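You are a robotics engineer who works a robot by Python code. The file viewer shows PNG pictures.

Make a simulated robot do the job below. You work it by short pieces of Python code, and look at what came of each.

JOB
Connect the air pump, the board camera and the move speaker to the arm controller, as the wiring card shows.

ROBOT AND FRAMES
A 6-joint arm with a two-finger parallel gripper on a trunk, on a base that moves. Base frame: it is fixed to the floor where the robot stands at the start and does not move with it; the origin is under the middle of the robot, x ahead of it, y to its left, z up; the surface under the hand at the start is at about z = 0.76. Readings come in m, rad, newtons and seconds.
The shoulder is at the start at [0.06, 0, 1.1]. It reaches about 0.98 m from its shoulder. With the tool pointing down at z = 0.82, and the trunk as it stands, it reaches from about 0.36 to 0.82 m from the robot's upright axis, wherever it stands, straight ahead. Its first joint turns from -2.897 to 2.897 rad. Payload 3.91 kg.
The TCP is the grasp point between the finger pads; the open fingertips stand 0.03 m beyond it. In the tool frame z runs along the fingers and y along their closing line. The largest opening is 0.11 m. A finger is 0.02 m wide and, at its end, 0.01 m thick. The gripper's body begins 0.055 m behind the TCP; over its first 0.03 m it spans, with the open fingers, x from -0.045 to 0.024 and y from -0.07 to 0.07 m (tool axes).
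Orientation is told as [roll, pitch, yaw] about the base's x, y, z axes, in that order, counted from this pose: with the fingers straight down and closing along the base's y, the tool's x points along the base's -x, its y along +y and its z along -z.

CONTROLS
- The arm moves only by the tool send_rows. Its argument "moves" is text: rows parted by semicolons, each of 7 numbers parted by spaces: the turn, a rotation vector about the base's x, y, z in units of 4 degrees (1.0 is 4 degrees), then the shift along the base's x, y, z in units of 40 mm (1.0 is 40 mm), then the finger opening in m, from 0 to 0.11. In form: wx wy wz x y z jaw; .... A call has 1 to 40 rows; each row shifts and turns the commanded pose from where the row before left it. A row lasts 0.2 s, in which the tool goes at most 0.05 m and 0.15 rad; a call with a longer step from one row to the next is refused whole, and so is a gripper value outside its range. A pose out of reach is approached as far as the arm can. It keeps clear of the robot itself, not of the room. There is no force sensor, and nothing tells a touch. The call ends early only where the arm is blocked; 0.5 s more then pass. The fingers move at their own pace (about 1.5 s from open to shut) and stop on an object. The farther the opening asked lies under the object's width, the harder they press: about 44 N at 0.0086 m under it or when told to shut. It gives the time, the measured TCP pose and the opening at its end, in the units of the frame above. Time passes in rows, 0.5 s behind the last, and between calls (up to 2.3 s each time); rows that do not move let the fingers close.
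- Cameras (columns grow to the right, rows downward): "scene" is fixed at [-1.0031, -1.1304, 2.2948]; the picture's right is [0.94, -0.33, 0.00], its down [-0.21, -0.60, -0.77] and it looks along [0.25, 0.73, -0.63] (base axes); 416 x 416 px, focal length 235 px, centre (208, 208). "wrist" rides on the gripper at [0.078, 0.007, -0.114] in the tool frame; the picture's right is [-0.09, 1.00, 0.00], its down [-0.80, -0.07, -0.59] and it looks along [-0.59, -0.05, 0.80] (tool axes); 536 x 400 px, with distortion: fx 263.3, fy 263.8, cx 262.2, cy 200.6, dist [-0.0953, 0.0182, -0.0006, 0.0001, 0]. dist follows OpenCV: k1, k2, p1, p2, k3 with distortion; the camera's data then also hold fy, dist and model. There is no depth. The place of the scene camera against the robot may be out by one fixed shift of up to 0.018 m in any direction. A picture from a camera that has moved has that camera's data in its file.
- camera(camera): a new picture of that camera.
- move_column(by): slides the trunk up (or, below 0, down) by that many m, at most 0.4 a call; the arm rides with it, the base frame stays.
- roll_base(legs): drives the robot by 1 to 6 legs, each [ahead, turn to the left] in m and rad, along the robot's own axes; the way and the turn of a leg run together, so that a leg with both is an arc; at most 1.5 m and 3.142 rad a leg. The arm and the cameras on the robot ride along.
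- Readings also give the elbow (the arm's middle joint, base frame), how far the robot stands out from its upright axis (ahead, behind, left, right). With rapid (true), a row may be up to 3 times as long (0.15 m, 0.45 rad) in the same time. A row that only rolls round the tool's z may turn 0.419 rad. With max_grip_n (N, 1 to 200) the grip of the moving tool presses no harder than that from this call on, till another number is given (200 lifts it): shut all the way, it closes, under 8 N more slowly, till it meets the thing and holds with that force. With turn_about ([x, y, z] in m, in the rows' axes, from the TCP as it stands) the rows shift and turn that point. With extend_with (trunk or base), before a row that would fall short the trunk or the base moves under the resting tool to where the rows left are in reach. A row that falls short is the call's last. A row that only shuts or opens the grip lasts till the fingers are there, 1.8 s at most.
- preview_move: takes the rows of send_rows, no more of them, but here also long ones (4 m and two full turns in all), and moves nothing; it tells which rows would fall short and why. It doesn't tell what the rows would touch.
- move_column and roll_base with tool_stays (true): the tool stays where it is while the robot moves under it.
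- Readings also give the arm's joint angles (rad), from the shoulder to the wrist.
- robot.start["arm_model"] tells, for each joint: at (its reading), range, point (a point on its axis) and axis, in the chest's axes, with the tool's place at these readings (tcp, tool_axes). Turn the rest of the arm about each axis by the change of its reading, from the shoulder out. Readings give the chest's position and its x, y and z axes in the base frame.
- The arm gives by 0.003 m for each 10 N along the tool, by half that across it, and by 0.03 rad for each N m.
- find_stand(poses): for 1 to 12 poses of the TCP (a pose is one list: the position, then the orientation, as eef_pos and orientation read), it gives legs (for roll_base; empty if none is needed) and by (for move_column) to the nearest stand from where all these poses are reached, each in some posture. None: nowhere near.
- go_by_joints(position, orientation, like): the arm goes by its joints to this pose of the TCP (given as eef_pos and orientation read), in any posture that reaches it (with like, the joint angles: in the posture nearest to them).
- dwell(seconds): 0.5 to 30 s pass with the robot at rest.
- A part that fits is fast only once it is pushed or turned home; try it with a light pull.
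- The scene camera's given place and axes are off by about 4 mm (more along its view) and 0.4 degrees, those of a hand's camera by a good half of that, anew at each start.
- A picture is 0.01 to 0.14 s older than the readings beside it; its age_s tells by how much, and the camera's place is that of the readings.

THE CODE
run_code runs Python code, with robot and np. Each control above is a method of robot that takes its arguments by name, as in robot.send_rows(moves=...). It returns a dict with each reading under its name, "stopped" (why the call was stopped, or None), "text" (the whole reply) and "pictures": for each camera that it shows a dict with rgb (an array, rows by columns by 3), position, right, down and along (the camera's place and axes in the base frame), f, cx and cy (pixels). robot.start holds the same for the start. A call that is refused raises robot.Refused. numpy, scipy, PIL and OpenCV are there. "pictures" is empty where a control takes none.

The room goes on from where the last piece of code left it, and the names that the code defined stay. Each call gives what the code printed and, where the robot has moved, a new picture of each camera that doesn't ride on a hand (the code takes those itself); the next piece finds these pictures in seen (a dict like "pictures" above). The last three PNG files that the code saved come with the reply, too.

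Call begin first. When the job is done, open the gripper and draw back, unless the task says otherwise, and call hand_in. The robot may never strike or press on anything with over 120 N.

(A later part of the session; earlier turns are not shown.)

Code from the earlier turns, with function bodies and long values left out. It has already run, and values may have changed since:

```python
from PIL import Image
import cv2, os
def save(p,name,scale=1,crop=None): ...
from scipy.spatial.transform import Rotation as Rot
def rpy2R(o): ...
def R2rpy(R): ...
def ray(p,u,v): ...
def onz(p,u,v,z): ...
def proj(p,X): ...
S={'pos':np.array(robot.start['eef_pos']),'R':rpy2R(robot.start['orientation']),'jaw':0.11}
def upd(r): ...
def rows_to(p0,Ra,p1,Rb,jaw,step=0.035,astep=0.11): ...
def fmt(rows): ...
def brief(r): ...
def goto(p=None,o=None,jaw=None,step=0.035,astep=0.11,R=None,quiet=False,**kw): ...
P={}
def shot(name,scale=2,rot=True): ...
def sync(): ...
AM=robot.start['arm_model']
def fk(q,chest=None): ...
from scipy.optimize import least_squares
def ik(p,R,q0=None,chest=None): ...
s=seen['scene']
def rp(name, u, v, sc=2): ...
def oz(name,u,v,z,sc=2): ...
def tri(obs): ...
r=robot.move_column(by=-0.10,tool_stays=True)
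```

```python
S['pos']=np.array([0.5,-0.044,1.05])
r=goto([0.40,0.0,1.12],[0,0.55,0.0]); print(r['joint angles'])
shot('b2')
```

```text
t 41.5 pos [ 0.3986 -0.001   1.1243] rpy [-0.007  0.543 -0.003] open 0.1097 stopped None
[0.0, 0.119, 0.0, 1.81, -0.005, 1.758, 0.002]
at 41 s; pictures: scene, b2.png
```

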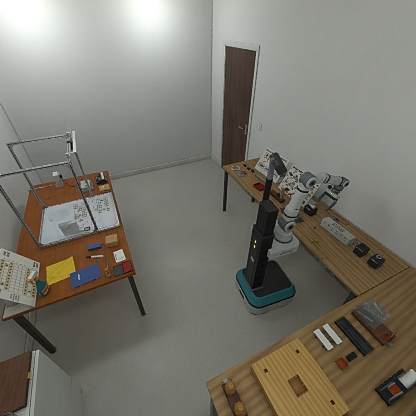

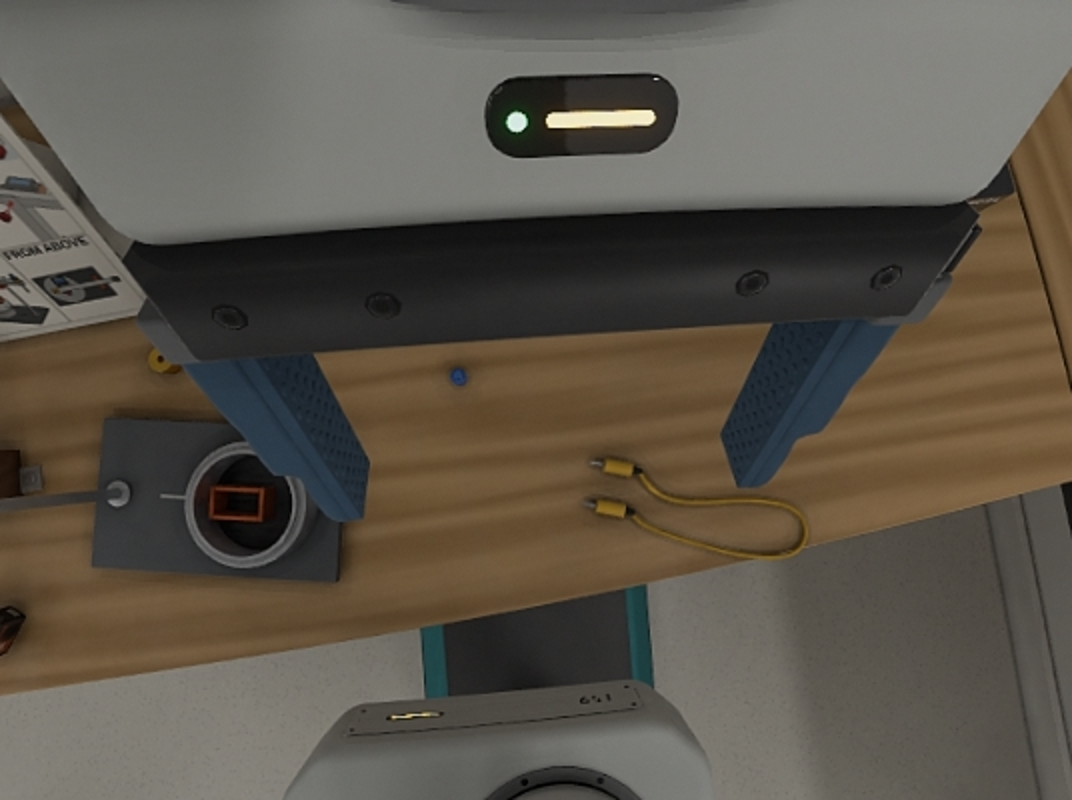

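```python
LOG=[]
def upd(r):
    S['last']=r
    S['mpos']=np.array(r['eef_pos']);S['mR']=rpy2R(r['orientation'])
    LOG.append({k:v for k,v in r.items() if k not in('pictures','text')})
def shot(name,scale=2,rot=True,show=True):
    r=robot.camera(camera='wrist'); p=r['pictures']['wrist']; P[name]=p
    p['rd']=LOG[-1]; p['cmd']=(S['pos'].copy(),S['R'].copy())
    im=p['rgb'][::-1,::-1] if rot else p['rgb']
    if show: save(im,name+'.png',scale)
    return p
def settle(t=0.5):
    r=robot.dwell(seconds=t);upd(r);return r
r=goto([0.48,-0.05,1.05],[0,0,0.1])
r=robot.move_column(by=-0.09,tool_stays=True);upd(r);print(r['text'])
r=settle();S['pos'],S['R']=fk(r['joint angles']);print(S['pos'],R2rpy(S['R']))
poses=[([0.50,-0.07,0.93],[0,-0.2,0.1]),([0.50,-0.07,0.88],[0,-0.3,0.1]),([0.50,-0.07,0.86],[0,0,0.1]),([0.49,-0.02,0.87],[0,-0.1,-0.3]),([0.50,-0.14,0.87],[0,-0.1,0.5])]
for i,(p,o) in enumerate(poses):
    goto(p,o,step=0.025,astep=0.08);r=settle();print(r['joint angles'],fk(r['joint angles'])[0]);shot('c%d'%i)
```

```text
t 43.0 pos [ 0.4801 -0.0503  1.0526] rpy [-0.005 -0.002  0.096] open 0.1097 stopped None
time: 45.0
eef_pos: [0.48, -0.0498, 1.0526]
orientation: [-0.008, 0.0, 0.099]
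opening: 0.1097
joint angles: [0.115, 0.04, 0.0, 1.775, -0.007, 1.323, -0.211]
elbow: [0.1136, -0.0054, 1.3088]
trunk travel left (down, up): [-0.335, 0.275]
robot x, y, heading: [0.0024, -0.004, 0.001]
stands out: [0.526, 0.26, 0.263, 0.263]
chest position: [0.0, -0.0007, 0.9136]
chest axes: [[1.0, 0.0, -0.0001], [0.0, 1.0, 0.0], [0.0001, 0.0, 1.0]]
[ 0.4797 -0.0506  1.0541] [-0.0074 -0.0022  0.0978]
t 47.2 pos [ 0.4976 -0.0709  0.9281] rpy [ 0.005 -0.205  0.105] open 0.1097 stopped None
[0.188, 0.101, 0.0, 2.07, 0.091, 0.778, -0.353] [ 0.4988 -0.0708  0.9294]
t 48.5 pos [ 0.4999 -0.0688  0.8785] rpy [ 0.007 -0.3    0.103] open 0.1097 stopped None
[0.202, 0.143, 0.0, 2.194, 0.188, 0.531, -0.457] [ 0.4987 -0.0707  0.8789]
t 50.2 pos [ 0.4998 -0.069   0.8572] rpy [0.005 0.004 0.103] open 0.1097 stopped None
[0.159, 0.284, 0.0, 2.032, 0.005, 0.829, -0.265] [ 0.4997 -0.0704  0.859 ]
t 52.3 pos [ 0.4903 -0.0198  0.8682] rpy [ 0.01  -0.099 -0.297] open 0.1097 stopped None
[0.038, 0.195, 0.0, 2.129, -0.023, 0.719, 0.272] [ 0.4901 -0.0201  0.8694]
t 55.2 pos [ 0.5011 -0.1405  0.8687] rpy [ 0.007 -0.102  0.503] open 0.1097 stopped None
[0.344, 0.276, 0.0, 2.014, 0.112, 0.792, -0.922] [ 0.4999 -0.1409  0.8691]
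at 56 s; pictures: scene, c2.png, c3.png, c4.png
```

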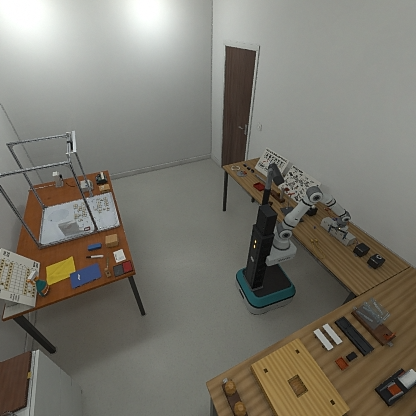

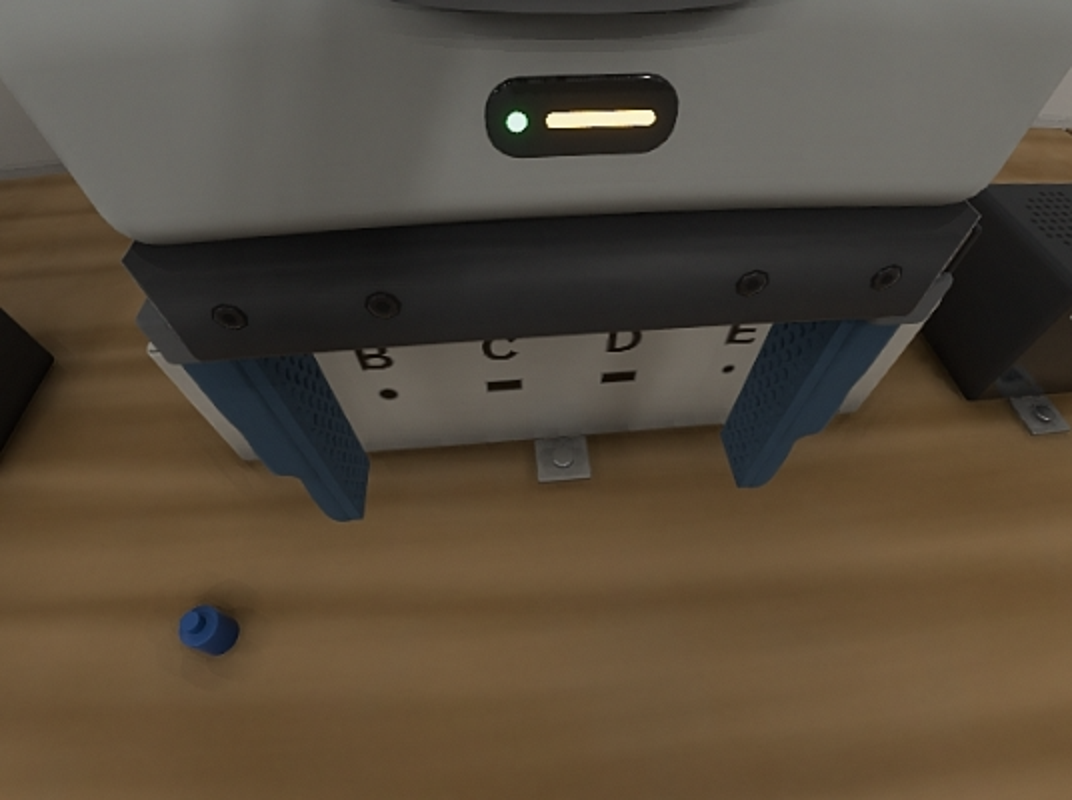

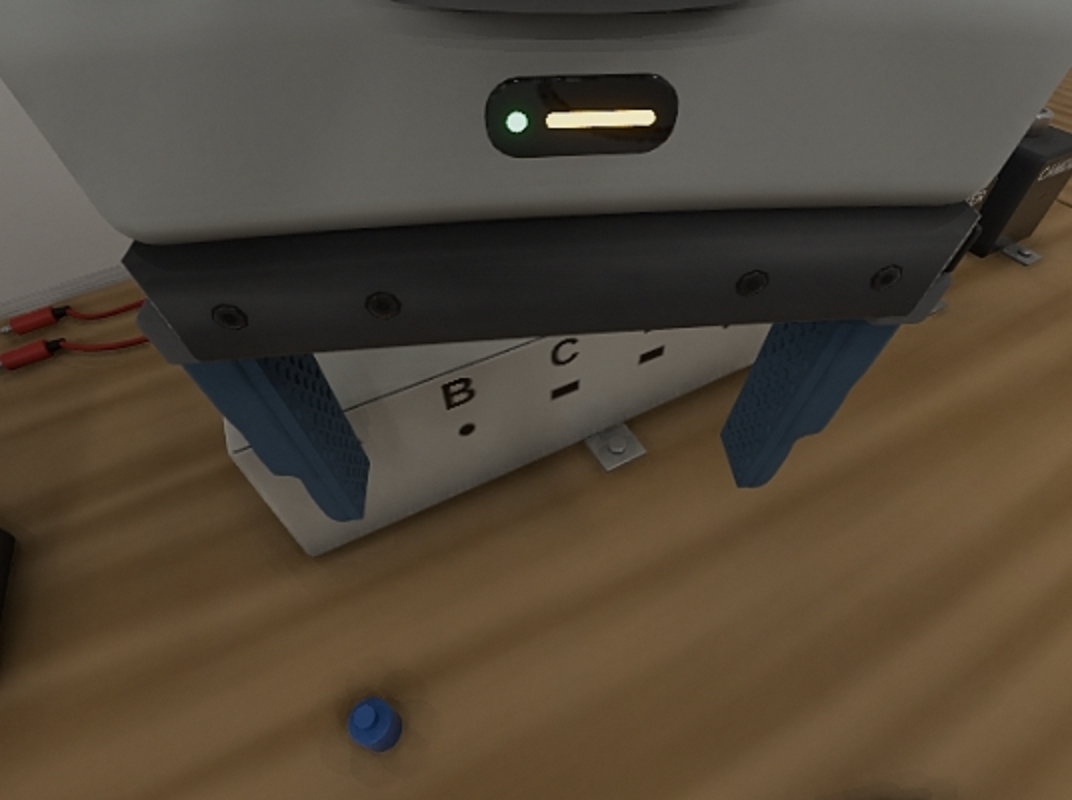

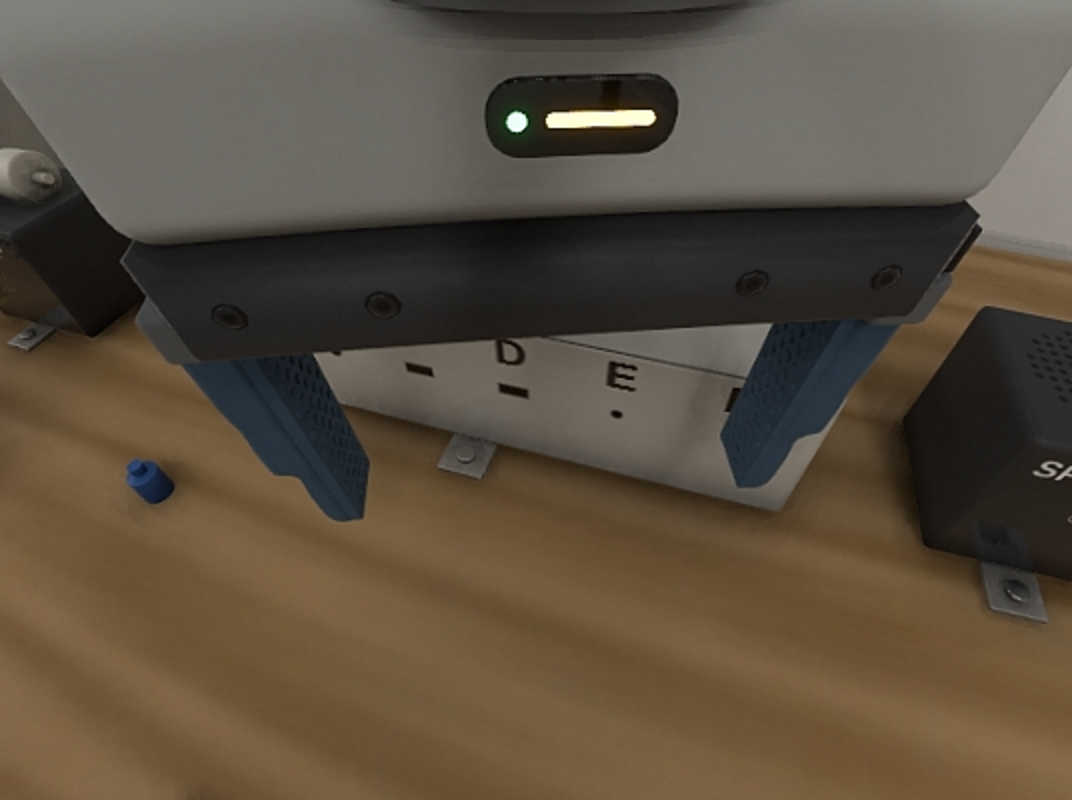

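```python
def resync():
    r=settle();S['pos'],S['R']=fk(r['joint angles']);return r
resync()
poses=[([0.55,-0.07,0.95],[0,-0.25,0.1]),([0.56,-0.07,0.93],[0.25,-0.1,0.1]),([0.56,-0.07,0.93],[-0.25,-0.1,0.1]),([0.56,-0.03,0.95],[0,0,-0.6]),([0.56,-0.11,0.95],[0,0,0.8]),([0.51,-0.19,0.88],[0,-0.1,0.1]),
 ([0.53,-0.31,0.87],[0,-0.3,0.1]),([0.54,-0.38,0.87],[0,-0.3,0.1]),([0.55,-0.45,0.87],[0,-0.3,0.1])]
for i,(p,o) in enumerate(poses):
    goto(p,o,step=0.025,astep=0.08,quiet=True);r=settle();pp,RR=fk(r['joint angles']);print(r['eef_pos'],pp,R2rpy(RR),r['chest position']);shot('c%d'%(i+5))
```

```text
[0.55, -0.0679, 0.9483] [ 0.5499 -0.0697  0.95  ] [ 0.0029 -0.2461  0.1007] [0.0, -0.0007, 0.9136]
[0.5609, -0.0685, 0.9302] [ 0.5605 -0.0695  0.93  ] [ 0.246  -0.0985  0.1002] [0.0, -0.0007, 0.9136]
[0.5607, -0.0693, 0.9289] [ 0.5605 -0.0697  0.9311] [-0.2454 -0.0981  0.1029] [0.0, -0.0007, 0.9136]
[0.5612, -0.0294, 0.949] [ 0.5606 -0.0299  0.9501] [ 0.0014  0.0012 -0.5938] [0.0, -0.0007, 0.9136]
[0.5595, -0.1089, 0.9484] [ 0.5607 -0.109   0.9508] [0.0028 0.0018 0.7981] [0.0, -0.0007, 0.9136]
[0.5094, -0.1879, 0.8789] [ 0.5096 -0.1879  0.8802] [ 0.0031 -0.101   0.1072] [0.0, -0.0007, 0.9136]
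[0.5297, -0.3081, 0.8701] [ 0.5297 -0.3084  0.8702] [-0.0024 -0.3011  0.1047] [0.0, -0.0007, 0.9136]
[0.5388, -0.3784, 0.8703] [ 0.5393 -0.3785  0.871 ] [-0.0033 -0.3033  0.1033] [0.0, -0.0007, 0.9136]
[0.5498, -0.4478, 0.8678] [ 0.5492 -0.4478  0.8703] [-0.0035 -0.3016  0.1057] [0.0, -0.0007, 0.9136]
at 77 s; pictures: scene, c11.png, c12.png, c13.png
```

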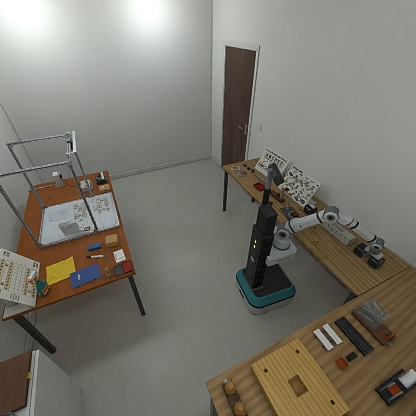

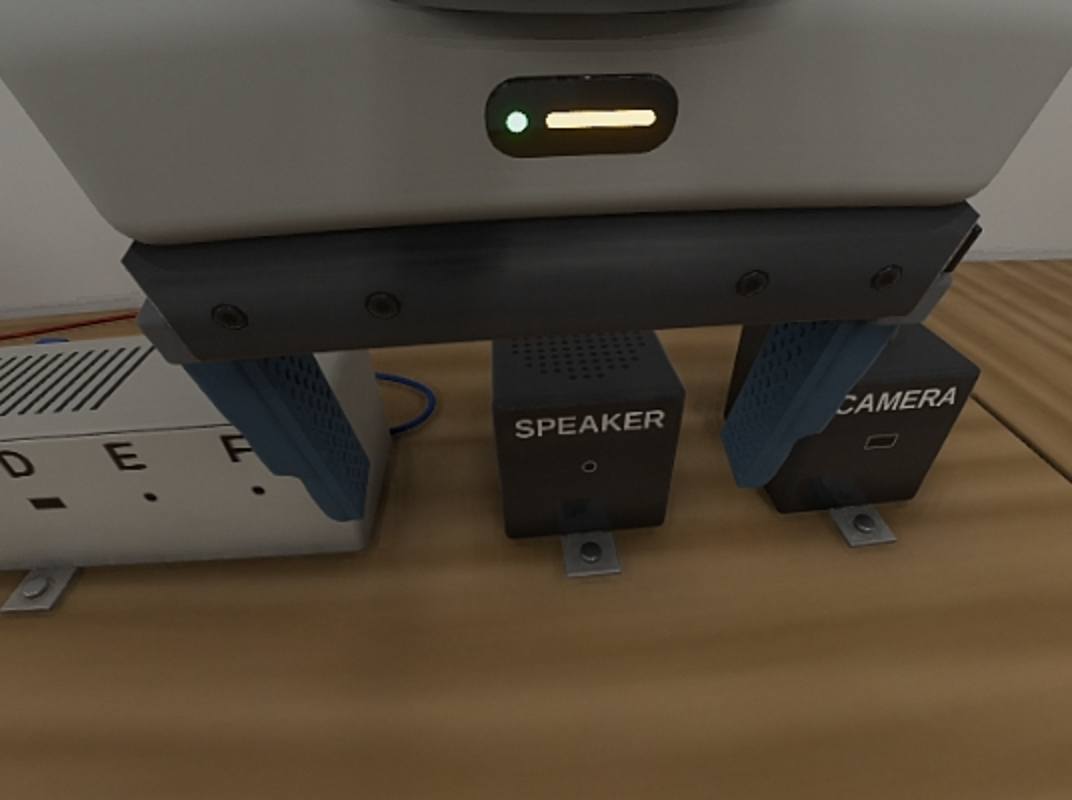

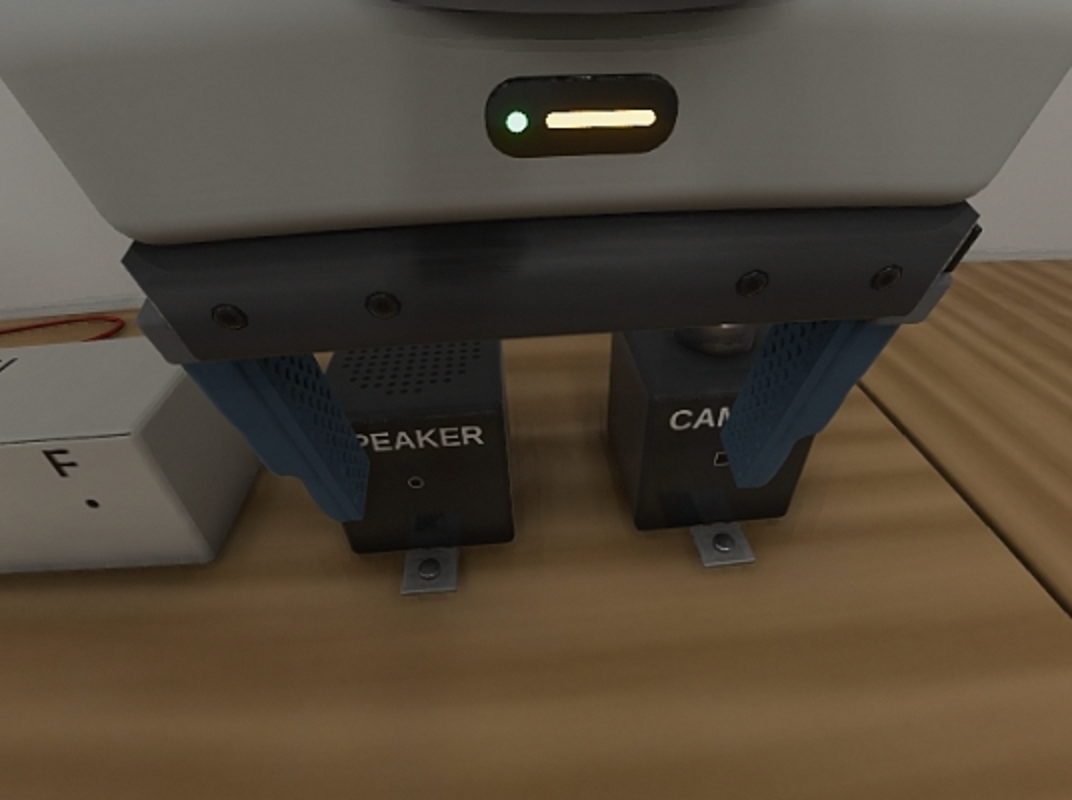

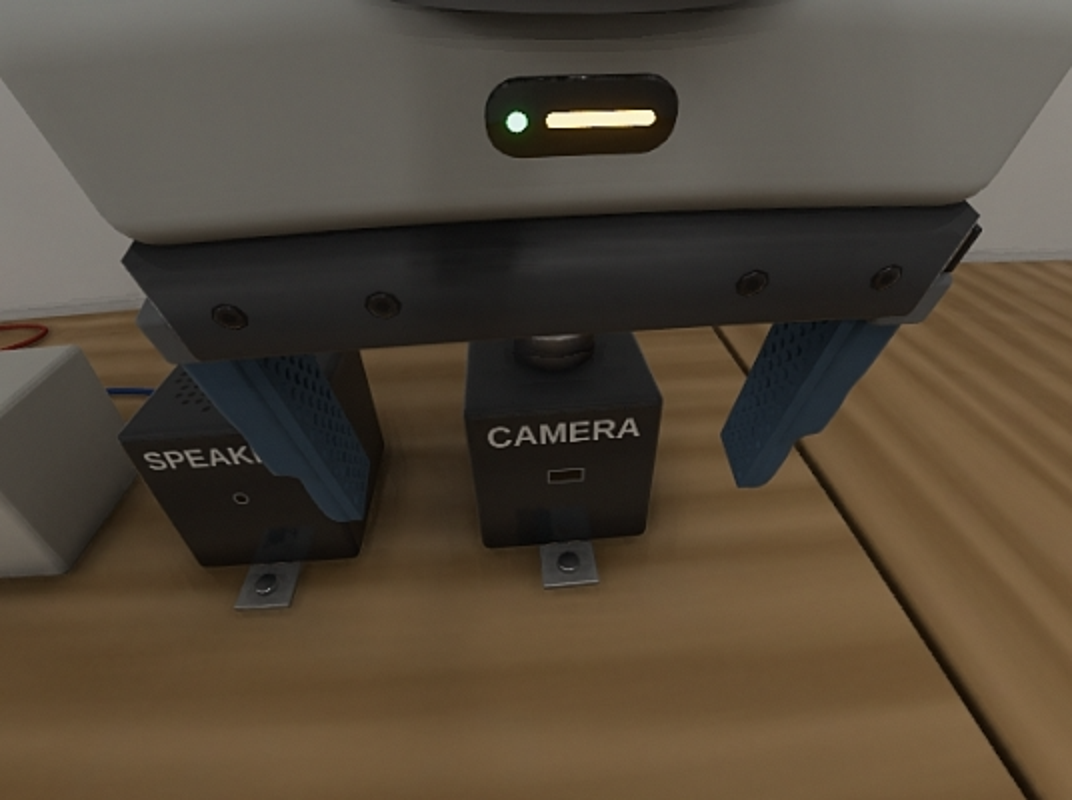

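```python
# nominal mount from picture data
def mount(p):
    rd=p['rd'];R=rpy2R(rd['orientation']);t=np.array(rd['eef_pos'])
    return R.T@(p['position']-t), R.T@np.stack([p['right'],p['down'],p['along']],1)
ms=[mount(P['c%d'%i]) for i in range(14)]
t0=np.mean([m[0] for m in ms],0);Rc0=Rot.from_matrix([m[1] for m in ms]).mean().as_matrix()
print(t0,np.std([m[0] for m in ms],0));print(Rc0)
HE=np.zeros(6)
def campose(tp,tR,he=None):
    he=HE if he is None else he
    Rc=tR@Rc0@Rot.from_rotvec(he[3:]).as_matrix()
    return dict(position=tp+tR@(t0+he[:3]),right=Rc[:,0],down=Rc[:,1],along=Rc[:,2],f=263.3,fy=263.8,cx=262.2,cy=200.6,dist=P['c0']['dist'])
def tool(n): rd=P[n]['rd'];return fk(rd['joint angles'],rd['chest position'])
def cam(n,he=None): return campose(*tool(n),he)
A_=np.array([0.5391,0.04,0.8061]);F_=np.array([0.5616,-0.1886,0.8077])
ports0=np.array([A_+(F_-A_)*i/5 for i in range(6)])
def gray(n): return P[n]['rgb'].astype(float).mean(2)
def blob(n,uv,rad=9):
    g=gray(n);u,v=uv
    if not(rad+4<u<535-rad-4 and rad+4<v<399-rad-4): return None
    ui,vi=int(round(u)),int(round(v));w=g[vi-rad:vi+rad+1,ui-rad-4:ui+rad+5]
    bg=np.median(w)
    m=(w<0.6*bg).astype(np.uint8);nl,lab,st,ce=cv2.connectedComponentsWithStats(m)
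    best=None
    for i in range(1,nl):
        x,y,ww,hh,a=st[i]
        if x==0 or y==0 or x+ww==w.shape[1] or y+hh==w.shape[0] or a<3: continue
        d=np.hypot(ce[i][0]-rad-4,ce[i][1]-rad)
        if d<6 and(best is None or d<best[0]):best=(d,i)
    if best is None:return None
    mm=cv2.dilate((lab==best[1]).astype(np.uint8),np.ones((3,3),np.uint8))>0
    ring=(cv2.dilate(mm.astype(np.uint8),np.ones((5,5),np.uint8))>0)&~mm
    if w[ring].min()<0.7*bg: return None
    bg=np.median(w[ring]);dk=w[mm].min()
    wt=np.clip((bg-w)/(bg-dk)*1.2-0.1,0,1)*mm;yy,xx=np.mgrid[:w.shape[0],:w.shape[1]]
    return np.array([(wt*xx).sum()/wt.sum()+ui-rad-4,(wt*yy).sum()/wt.sum()+vi-rad])
OBS=[]
for i in range(13):
    n='c%d'%i;c=cam(n);uv=proj(c,ports0)
    for k in range(6):
        if uv[k][1]>235: continue
        b=blob(n,uv[k])
        if b is not None: OBS.append((n,k,b));print(n,'ABCDEF'[k],b.round(1),(b-uv[k]).round(1))
```

```text
[ 0.078   0.0073 -0.1146] [0.0005 0.0008 0.001 ]
[[-0.0879 -0.801  -0.5922]
 [ 0.9961 -0.0706 -0.0524]
 [ 0.0002 -0.5945  0.8041]]
c0 A [369.4 130.4] [-0.8  1.2]
c0 B [323.1 133.7] [-1.1  1.4]
c0 C [276.5 137.4] [-1.2  1.5]
c0 D [230.5 141.4] [-0.9  1.7]
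c0 E [185.7 145.6] [-0.6  1.7]
c0 F [142.8 149.9] [0.  1.8]
c1 B [333.9 157.3] [-0.7  0.9]
c1 C [279.6 161.5] [-0.9  0.9]
c1 D [226.  165.9] [-0.6  1. ]
c1 F [125.4 175.1] [0.6 0.9]
c2 B [341.2 202.4] [-0.7  2.3]
c2 C [283.3 206.8] [-1.1  2.3]
c2 D [226.2 211. ] [-1.1  2.4]
c2 E [171.3 214.9] [-0.8  2.4]
c3 B [302.  184.7] [1.1 2.3]
c3 C [253.  204.5] [1.2 2.1]
c3 D [209.7 222. ] [1.4 2. ]
c4 B [367.  223.2] [-3.9  0.1]
c4 C [325.8 214.7] [-3.3  1.3]
c4 D [278.6 204. ] [-3.7  1.4]
c4 E [227.2 192.3] [-3.7  1.6]
c5 A [379.6  63. ] [-1.2  1.5]
c5 B [328.6  66.5] [-1.4  1.8]
c5 C [276.8  70.8] [-1.7  2. ]
c5 D [226.  76.] [-1.4  2.2]
c5 E [176.7  81.8] [-1.   2.3]
c5 F [129.9  88.2] [-0.4  2.4]
c6 A [341.8  78.3] [-1.3  1.6]
c6 B [295.2  84.9] [-1.7  2.1]
c6 C [245.   92.7] [-1.9  2.4]
c6 D [192.1 101.6] [-1.9  2.7]
c6 E [137.4 111.8] [-1.5  3. ]
c6 F [ 82.2 123. ] [-0.8  3.2]
c7 A [436.4  89.6] [0.2 2.3]
c7 B [374.8  89. ] [-0.5  2.5]
c7 C [316.9  89.3] [-0.7  2.6]
c7 D [263.5  90.7] [-0.6  2.9]
c7 E [215.1  92.5] [-0.3  2.9]
c7 F [172.   94.6] [0.2 2.9]
c8 A [310.2  39.1] [1.5 0.6]
c9 B [339.1 158.8] [-3.5  1. ]
c9 F [186.9  53.4] [-5.2  2.1]
c10 A [512.8 166.4] [0.5 1. ]
c10 B [465.3 169.6] [-0.2  1.2]
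c10 E [311.1 180.3] [-0.9  1.6]
c10 F [258.2 184.3] [-0.6  1.7]
c11 D [511.7 147.8] [-1.3  0.2]
c11 E [460.2 150.9] [-1.6  0.3]
c11 F [406.2 154.2] [-1.8  0.3]
c12 F [489.2 147.6] [-2.7  1.8]
at 77 s; pictures: none, as the robot has not moved
```

```python
def fitHE(tf,label):
    def f(x):
        he=x[:6];pts=x[6:].reshape(6,3)
        return np.concatenate([proj(campose(*tf(n),he),pts[k])[0]-b for n,k,b in OBS]+[he[:3]/0.003*0.3,he[3:]/0.005*0.3])
    s=least_squares(f,np.r_[np.zeros(6),ports0.ravel()],x_scale=0.001)
    print(label,'he',s.x[:6],'rms',np.sqrt(np.mean(s.fun[:-6]**2)));print(s.x[6:].reshape(6,3))
    res=s.fun[:-6].reshape(-1,2)
    for n in sorted(set(o[0] for o in OBS)):
        print(n,np.mean([r for r,o in zip(res,OBS) if o[0]==n],0).round(2),end='; ')
    print();return s.x
x1=fitHE(tool,'fk')
x2=fitHE(lambda n:(np.array(P[n]['rd']['eef_pos']),rpy2R(P[n]['rd']['orientation'])),'eef')
```

```text
fk he [-0.0033  0.0011  0.0026  0.0011 -0.0031  0.0023] rms 0.3689186357436543
[[ 0.5434  0.0398  0.8057]
 [ 0.5488 -0.0055  0.8043]
 [ 0.5534 -0.0515  0.8046]
 [ 0.5576 -0.0973  0.8053]
 [ 0.5621 -0.143   0.8054]
 [ 0.5671 -0.1886  0.8054]]
c0 [0.06 0.02]; c1 [-0.47  0.17]; c10 [-0.43  0.41]; c11 [-0.36  0.27]; c12 [ 0.34 -1.31]; c2 [-0.07  0.36]; c3 [ 0.16 -0.47]; c4 [0.48 0.4 ]; c5 [ 0.23 -0.25]; c6 [0.1  0.13]; c7 [-0.12 -0.49]; c8 [0.62 0.16]; c9 [ 0.16 -0.  ]; 
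eef he [-0.0015  0.0001  0.0017 -0.008  -0.0041  0.0002] rms 0.5631204319111888
[[ 0.5435  0.0389  0.8056]
 [ 0.5489 -0.0064  0.8046]
 [ 0.5534 -0.0524  0.8054]
 [ 0.5579 -0.0981  0.8059]
 [ 0.5628 -0.1438  0.8055]
 [ 0.5673 -0.1895  0.806 ]]
c0 [0.74 0.59]; c1 [ 0.19 -0.38]; c10 [0.03 0.75]; c11 [-0.48 -0.02]; c12 [-0.01 -0.18]; c2 [-1.05  0.33]; c3 [ 0.62 -0.32]; c4 [ 1.09 -0.2 ]; c5 [-0.91 -0.1 ]; c6 [-0.12 -0.61]; c7 [-0.01  0.05]; c8 [ 0.8  -0.37]; c9 [0.14 0.19];
at 77 s; pictures: none, as the robot has not moved
```

```python
HE=x1[:6].copy();PORT=dict(zip('ABCDEF',x1[6:].reshape(6,3)))
print('post',oz('b2',118,494,.775),'ring',oz('b2',243,503,.81),'plate',[oz('b2',u,v,.768) for u,v in[(107,419),(93,566),(338,581)]],oz('a1',338,714,.768))
print('yellow piece',tri([('a1',149,622),('a6',683,705),('b2',162,360)]))
print('cradle',oz('a6',680,718,0.95),'card corner',oz('a6',670,661,.76),tri([('a6',667,375),('a4',157,457),('a7',1011,402)]))
print('pump top',tri([('a1',255,504),('a6',812,604),('a4',455,745),('b1',112,495)]))
tc=campose(np.zeros(3),np.eye(3))
def crop(n,u0,v0,w,h,sc,pts=None,name=None,gain=1.0,gamma=1.0):
    # u0,v0: centre in raw pixels; output is turned by 180 deg
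    im=P[n]['rgb'].astype(np.float32)
    M=np.array([[-1/sc,0,u0+(w*sc/2)/sc],[0,-1/sc,v0+(h*sc/2)/sc]])
    out=cv2.warpAffine(im,M,(int(w*sc),int(h*sc)),flags=cv2.INTER_CUBIC|cv2.WARP_INVERSE_MAP)
    out=(255*np.clip(out*gain/255,0,1)**gamma).astype(np.uint8).copy()
    if pts is not None:
        for u,v in np.atleast_2d(pts):
            x=(M[0,2]-u)*sc;y=(M[1,2]-v)*sc
            cv2.circle(out,(int(round(x*16)),int(round(y*16))),32,(0,255,0),-1,cv2.LINE_AA,4)
    CR[name or n]=(M,n)
    if name: Image.fromarray(out).save(name+'.png')
    return out
CR={}
def uncrop(name,x,y): M,n=CR[name];return M@np.array([x,y,1.])
pts=proj(tc,[[x,y,z] for x in(-.01,.01) for y in(-.055,.055) for z in (.03,0)])
crop('c13',262,180,280,120,4,pts,'f',gain=1.5)
goto([0.50,-0.3,0.95],[0,-0.3,0.1],quiet=True)
goto([0.48,0.15,0.95],[0,-0.3,0.1],quiet=True)
goto([0.48,0.17,0.89],[0,-0.3,0.1],quiet=True);settle();shot('d0')
```

```text
post [0.3747 0.3856 0.775 ] ring [0.3617 0.2458 0.81  ] plate [array([0.4464, 0.4018, 0.768 ]), array([0.3085, 0.4182, 0.768 ]), array([0.2824, 0.1823, 0.768 ])] [0.4189 0.1654 0.768 ]
yellow piece (array([0.4966, 0.3368, 0.7785]), [np.float64(0.0023), np.float64(0.0013), np.float64(0.0014)])
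cradle [0.417  0.3731 0.95  ] card corner [0.5514 0.3414 0.76  ] (array([0.6986, 0.3595, 1.0239]), [np.float64(0.0004), np.float64(0.0002), np.float64(0.0004)])
pump top (array([0.5618, 0.2167, 0.8539]), [np.float64(0.0036), np.float64(0.0018), np.float64(0.0004), np.float64(0.0031)])
at 83 s; pictures: scene, f.png, d0.png
```

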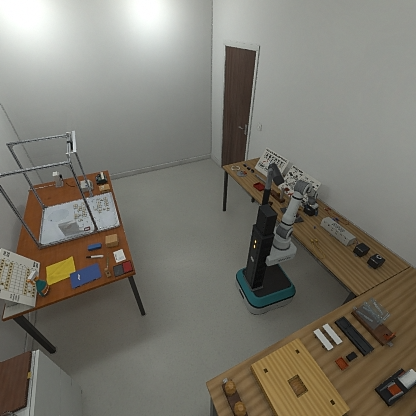

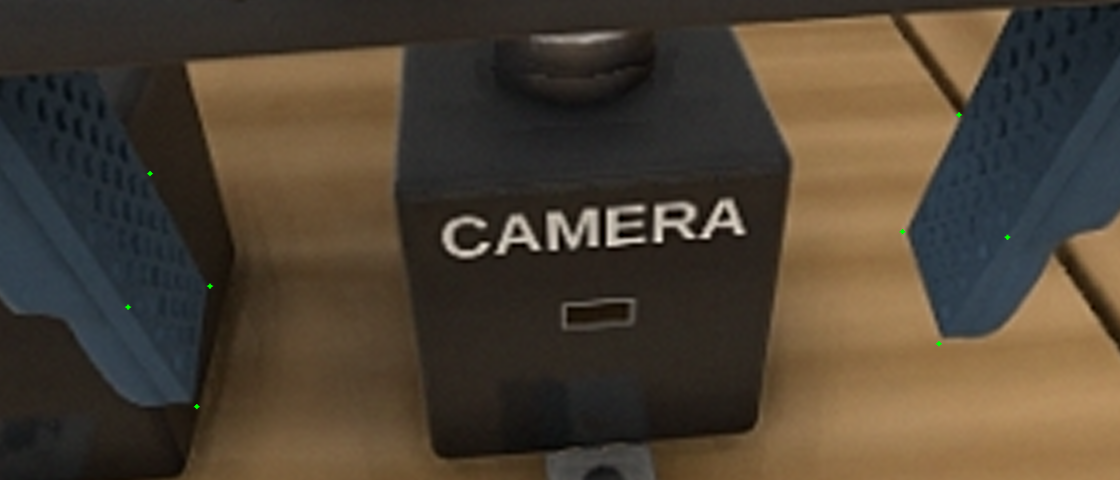

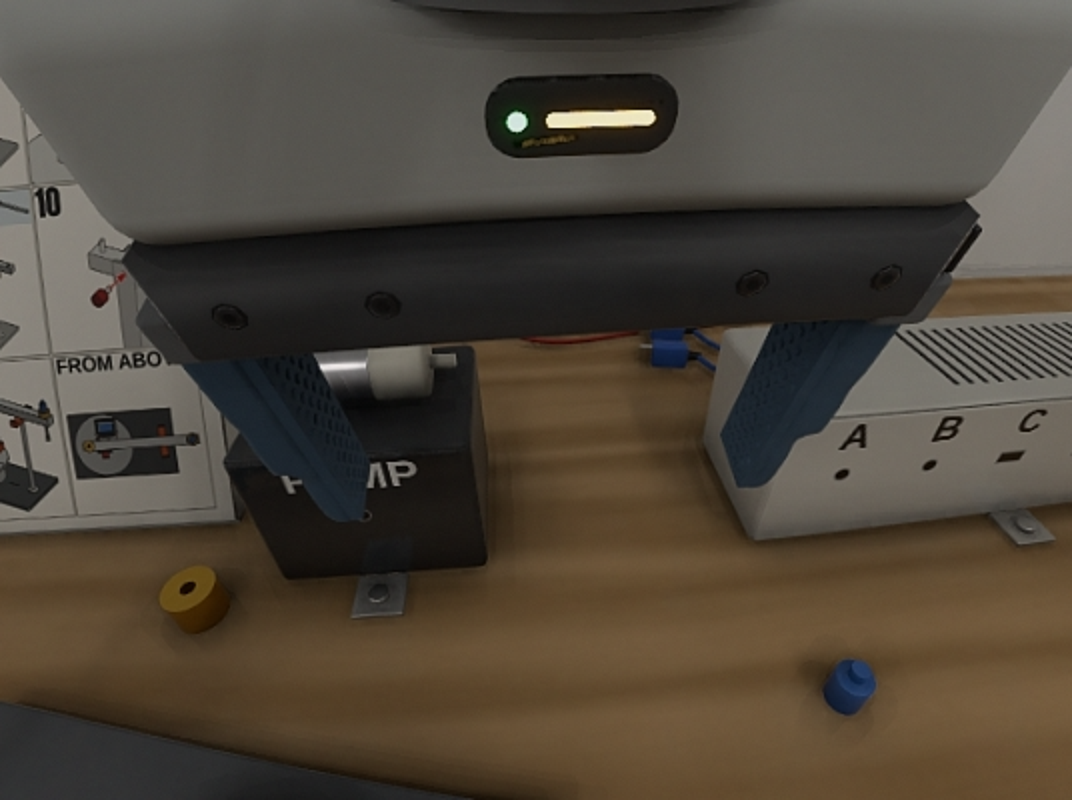

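```python
goto([0.48,0.235,0.88],[0,-0.3,0.1],quiet=True);settle();shot('d1')
goto([0.475,0.21,0.86],[0,-0.1,0.1],quiet=True);settle();shot('d2',show=False)
goto([0.48,0.17,0.98],[0,0,0.1],quiet=True)
goto([0.70,0.15,0.98],[0,0,0.1],quiet=True)
goto([0.715,0.15,0.88],[0,0,0.1],quiet=True);r=settle();shot('d3');print(r['text'])
```

```text
time: 90.4
eef_pos: [0.7149, 0.1504, 0.8802]
orientation: [-0.002, 0.002, 0.104]
opening: 0.1097
joint angles: [-0.227, 0.785, 0.0, 1.115, 0.0, 1.243, 0.122]
elbow: [0.3629, 0.0701, 1.1696]
trunk travel left (down, up): [-0.335, 0.275]
robot x, y, heading: [0.0024, -0.004, 0.001]
stands out: [0.762, 0.26, 0.263, 0.263]
chest position: [0.0001, -0.0007, 0.9136]
chest axes: [[1.0, 0.0, -0.0003], [0.0, 1.0, 0.0], [0.0003, 0.0, 1.0]]
at 90 s; pictures: scene, d1.png, d3.png
```

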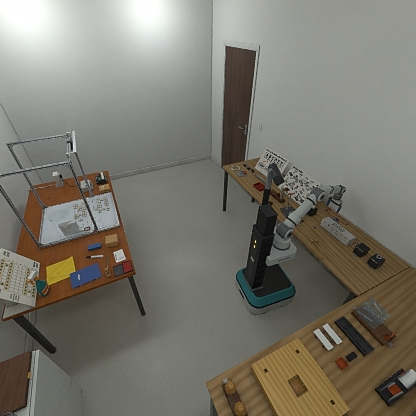

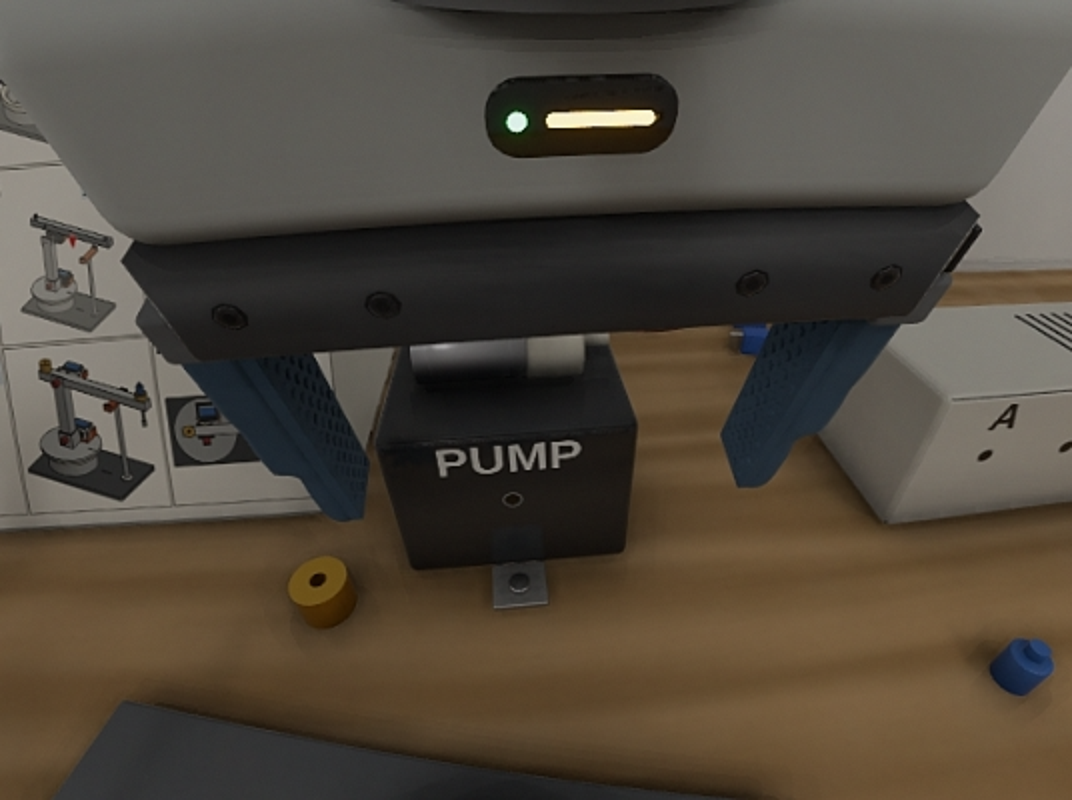

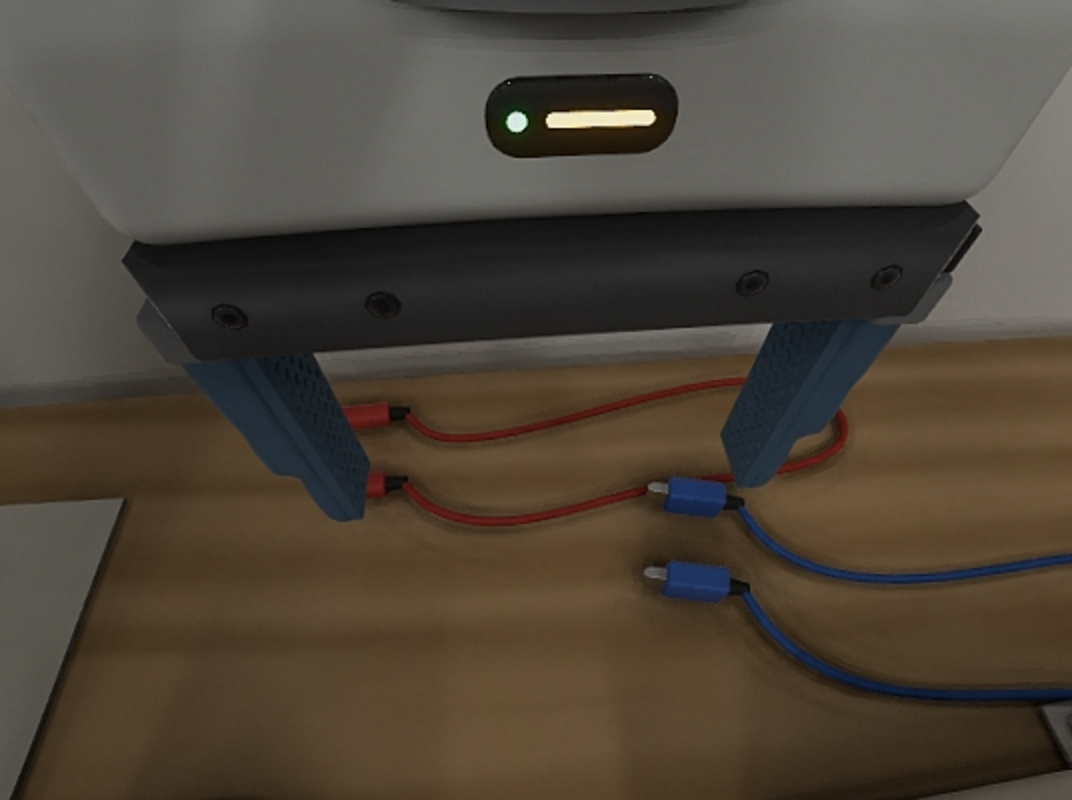

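```python
goto([0.715,0.09,0.85],[0,0,0.1],quiet=True);r=settle();p=shot('d4',show=False)
crop('d4',*proj(cam('d4'),[0.72,0.09,0.77])[0],130,110,8,None,'e1',gain=1.6)
goto([0.72,0.22,0.85],[0,0,0.1],quiet=True);r=settle();p=shot('d5')
crop('d5',*proj(cam('d5'),[0.765,0.245,0.77])[0],130,110,8,None,'e2',gain=1.6)
```

```text
at 93 s; pictures: scene, e1.png, d5.png, e2.png
```

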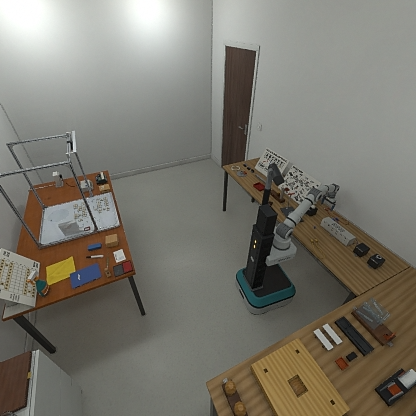

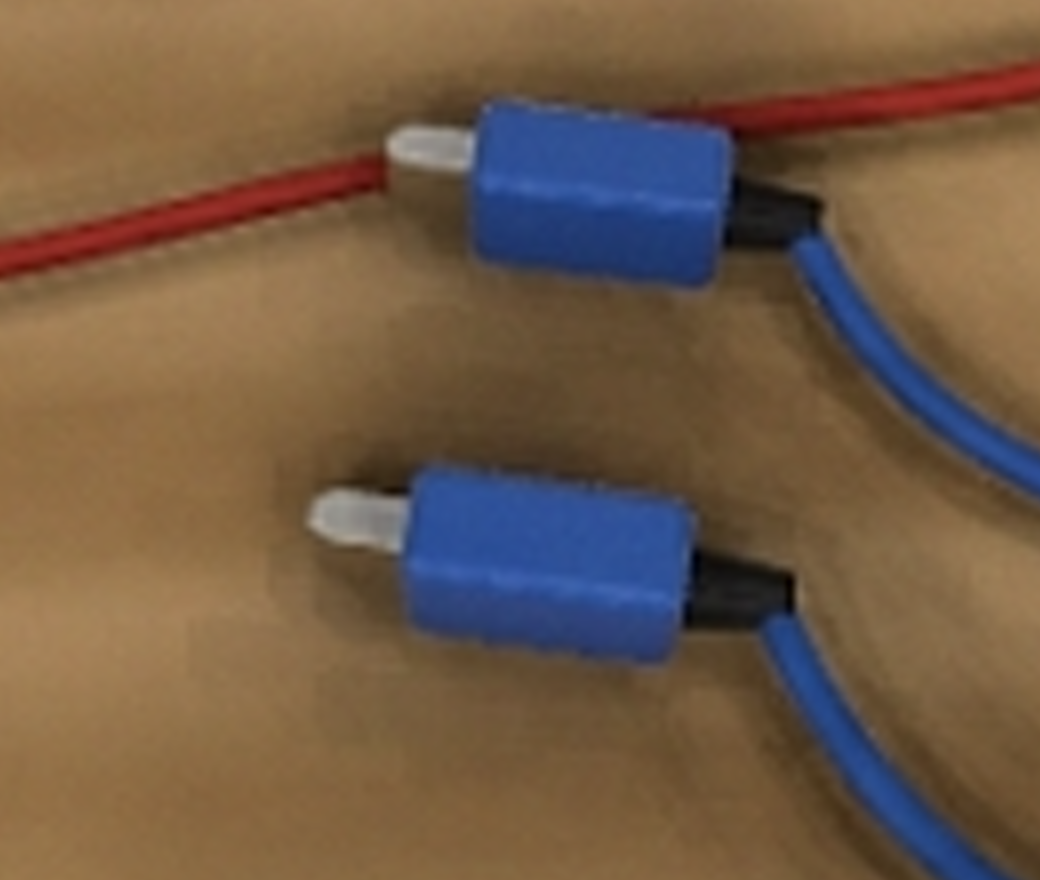

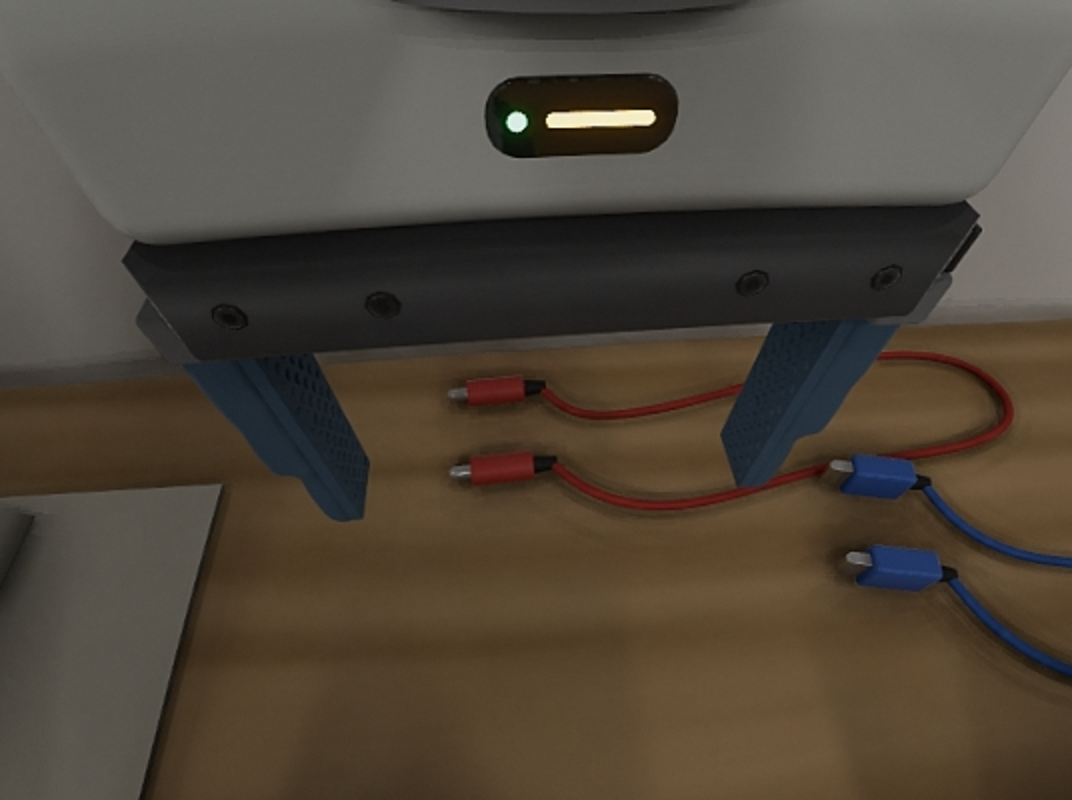

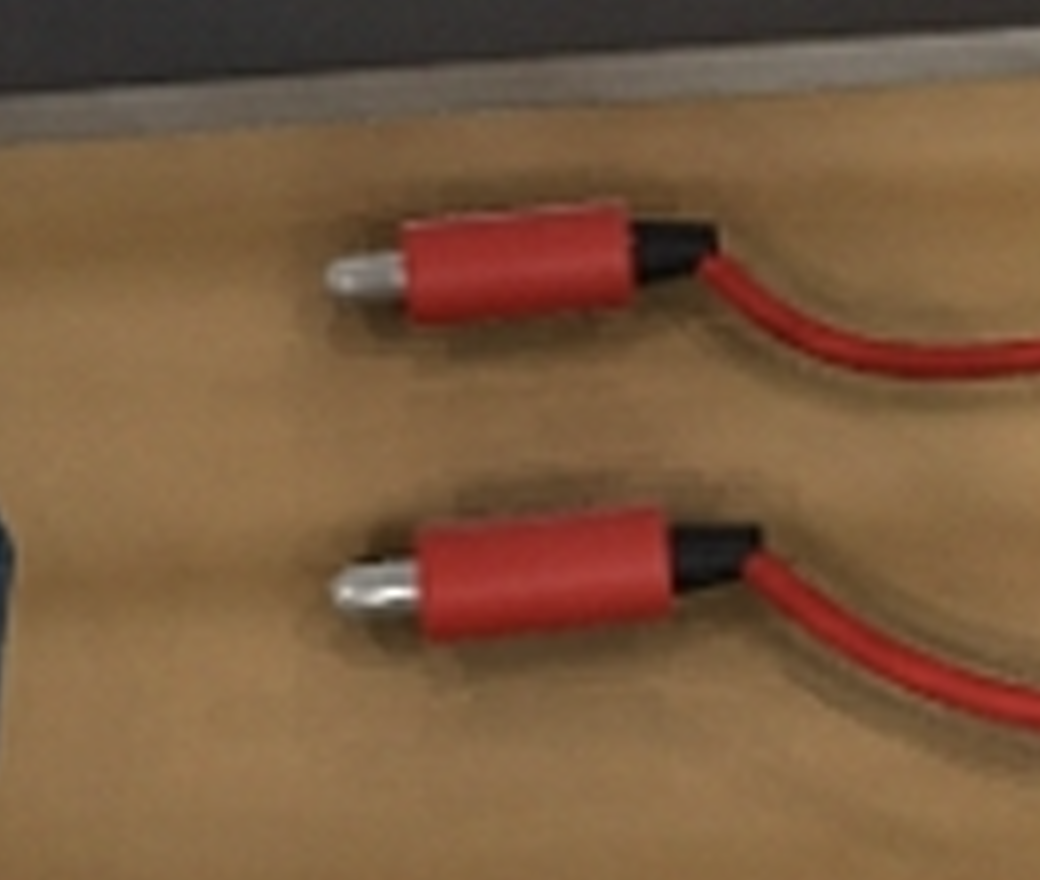

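```python
def triC(obs):
    A=np.zeros((3,3));b=np.zeros(3);L=[]
    for n,uv in obs:
        o,d=ray(cam(n),*uv);M=np.eye(3)-np.outer(d,d);A+=M;b+=M@o;L.append((o,M))
    X=np.linalg.solve(A,b);return X,np.array([np.linalg.norm(M@(X-o)) for o,M in L])
def R2(u,v): return np.array(rp(None,u,v))
def ozC(n,uv,z): return onz(cam(n),uv[0],uv[1],z)
for u,v in [(125,255),(978,213),(0,70),(1072,60),(140,320),(950,280)]:
    o,d=ray(tc,*R2(u,v));print('body',(o+d*(0.024-o[0])/d[0]))
print('edge',[ozC('d5',R2(u,v),.76) for u,v in[(100,385),(500,352),(1000,322)]])
print('edge tri', [ozC('a4',R2(u,v),.76) for u,v in[(400,478),(1000,380)]])
# bracket corners for table height
print('pump brk',triC([('d0',R2(352,616)),('d1',R2(493,608))]),triC([('d0',R2(404,614)),('d1',R2(548,604))]))
print('ctrl brk',triC([('c2',R2(537,483)),('c3',R2(612,471)),('c4',R2(437,469)),('d0',R2(1019,546))]))
print('blue2 tip',triC([('d3',R2(644,573)),('d5',R2(846,558)),('d4',uncrop('e1',308,518))]))
print('blue1 tip',triC([('d3',R2(648,487)),('d5',R2(829,466)),('d4',uncrop('e1',387,147))]))
for nm,uv in dict(r2tip=(332,591),r2f=(421,585),r2b=(669,569),r2e=(762,556),r1tip=(327,276),r1f=(405,273),r1b=(632,257),r2top=(545,514),r2bot=(549,633)).items(): print(nm,ozC('d5',uncrop('e2',*uv),0.766))
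print('r2 back tri',triC([('d5',uncrop('e2',669,569)),('d3',R2(386,484)),('c3',R2(45,349))]))
# socket crops
ims=[]
for n,uv in [('d1',R2(513,498)),('d0',R2(365,515)),('c11',R2(589,466)),('c12',R2(416,482)),('c13',R2(241,497)),('c13',R2(566,475)),('c11',R2(880,441))]:
    ims.append(crop(n,uv[0],uv[1],24,24,12,uv,gain=2.5))
ims.append(crop('c2',283.3,206.8,24,24,12,None,gain=2))
Image.fromarray(np.vstack([np.hstack(ims[:4]),np.hstack(ims[4:])])).save('socks.png')
save(P['d2']['rgb'][::-1,::-1],'d2.png',2)
```

```text
body [ 0.024   0.052  -0.0764]
body [ 0.024  -0.0517 -0.0759]
body [ 0.024   0.051  -0.0964]
body [ 0.024  -0.05   -0.0942]
body [ 0.024   0.0563 -0.0663]
body [ 0.024  -0.0551 -0.0644]
edge [array([0.797, 0.454, 0.76 ]), array([0.8205, 0.2475, 0.76  ]), array([ 0.8502, -0.0371,  0.76  ])]
Traceback (most recent call last):
  File "code20", line 12, in <module>
    print('edge tri', [ozC('a4',R2(u,v),.76) for u,v in[(400,478),(1000,380)]])
                       ~~~^^^^^^^^^^^^^^^^^^
  File "code20", line 8, in ozC
    def ozC(n,uv,z): return onz(cam(n),uv[0],uv[1],z)
                                ~~~^^^
  File "code15", line 15, in cam
    def cam(n,he=None): return campose(*tool(n),he)
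                                        ~~~~^^^
  File "code15", line 14, in tool
    def tool(n): rd=P[n]['rd'];return fk(rd['joint angles'],rd['chest position'])
                    ~~~~^^^^^^
KeyError: 'rd'
at 93 s; pictures: none, as the robot has not moved
```

```python
print('pump brk',triC([('d0',R2(352,616)),('d1',R2(493,608))]),triC([('d0',R2(404,614)),('d1',R2(548,604))]))
print('ctrl brk',triC([('c2',R2(537,483)),('c3',R2(612,471)),('c4',R2(437,469)),('d0',R2(1019,546))]))
print('blue2 tip',triC([('d3',R2(644,573)),('d5',R2(846,558)),('d4',uncrop('e1',308,518))]))
print('blue1 tip',triC([('d3',R2(648,487)),('d5',R2(829,466)),('d4',uncrop('e1',387,147))]))
for nm,uv in dict(r2tip=(332,591),r2f=(421,585),r2b=(669,569),r2e=(762,556),r1tip=(327,276),r1f=(405,273),r1b=(632,257),r2top=(545,514),r2bot=(549,633)).items(): print(nm,ozC('d5',uncrop('e2',*uv),0.766))
print('r2 back tri',triC([('d5',uncrop('e2',669,569)),('d3',R2(386,484)),('c3',R2(45,349))]))
ims=[]
for n,uv in [('d1',R2(513,498)),('d0',R2(365,515)),('c11',R2(589,466)),('c12',R2(416,482)),('c13',R2(241,497)),('c13',R2(566,475)),('c11',R2(880,441))]:
    ims.append(crop(n,uv[0],uv[1],24,24,12,uv,gain=2.5))
ims.append(crop('c2',283.3,206.8,24,24,12,None,gain=2))
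Image.fromarray(np.vstack([np.hstack(ims[:4]),np.hstack(ims[4:])])).save('socks.png')
save(P['d2']['rgb'][::-1,::-1],'d2.png',2)
```

```text
pump brk (array([0.4993, 0.2632, 0.7637]), array([0.0005, 0.0005])) (array([0.5015, 0.24  , 0.7632]), array([0.0003, 0.0003]))
ctrl brk (array([ 0.5321, -0.0658,  0.7622]), array([0.0015, 0.0018, 0.0007, 0.0014]))
blue2 tip (array([0.7106, 0.1099, 0.7722]), array([0.0003, 0.0003, 0.0005]))
blue1 tip (array([0.7511, 0.1043, 0.7713]), array([0.0003, 0.0008, 0.0006]))
r2tip [0.7486 0.2639 0.766 ]
r2f [0.7495 0.2546 0.766 ]
r2b [0.7518 0.2287 0.766 ]
r2e [0.7535 0.219  0.766 ]
r1tip [0.7895 0.2694 0.766 ]
r1f [0.7901 0.2604 0.766 ]
r1b [0.7928 0.2342 0.766 ]
r2top [0.7583 0.2422 0.766 ]
r2bot [0.7442 0.2409 0.766 ]
r2 back tri (array([0.752 , 0.2292, 0.7668]), array([0.0007, 0.0011, 0.0008]))
at 93 s; pictures: socks.png, d2.png
```

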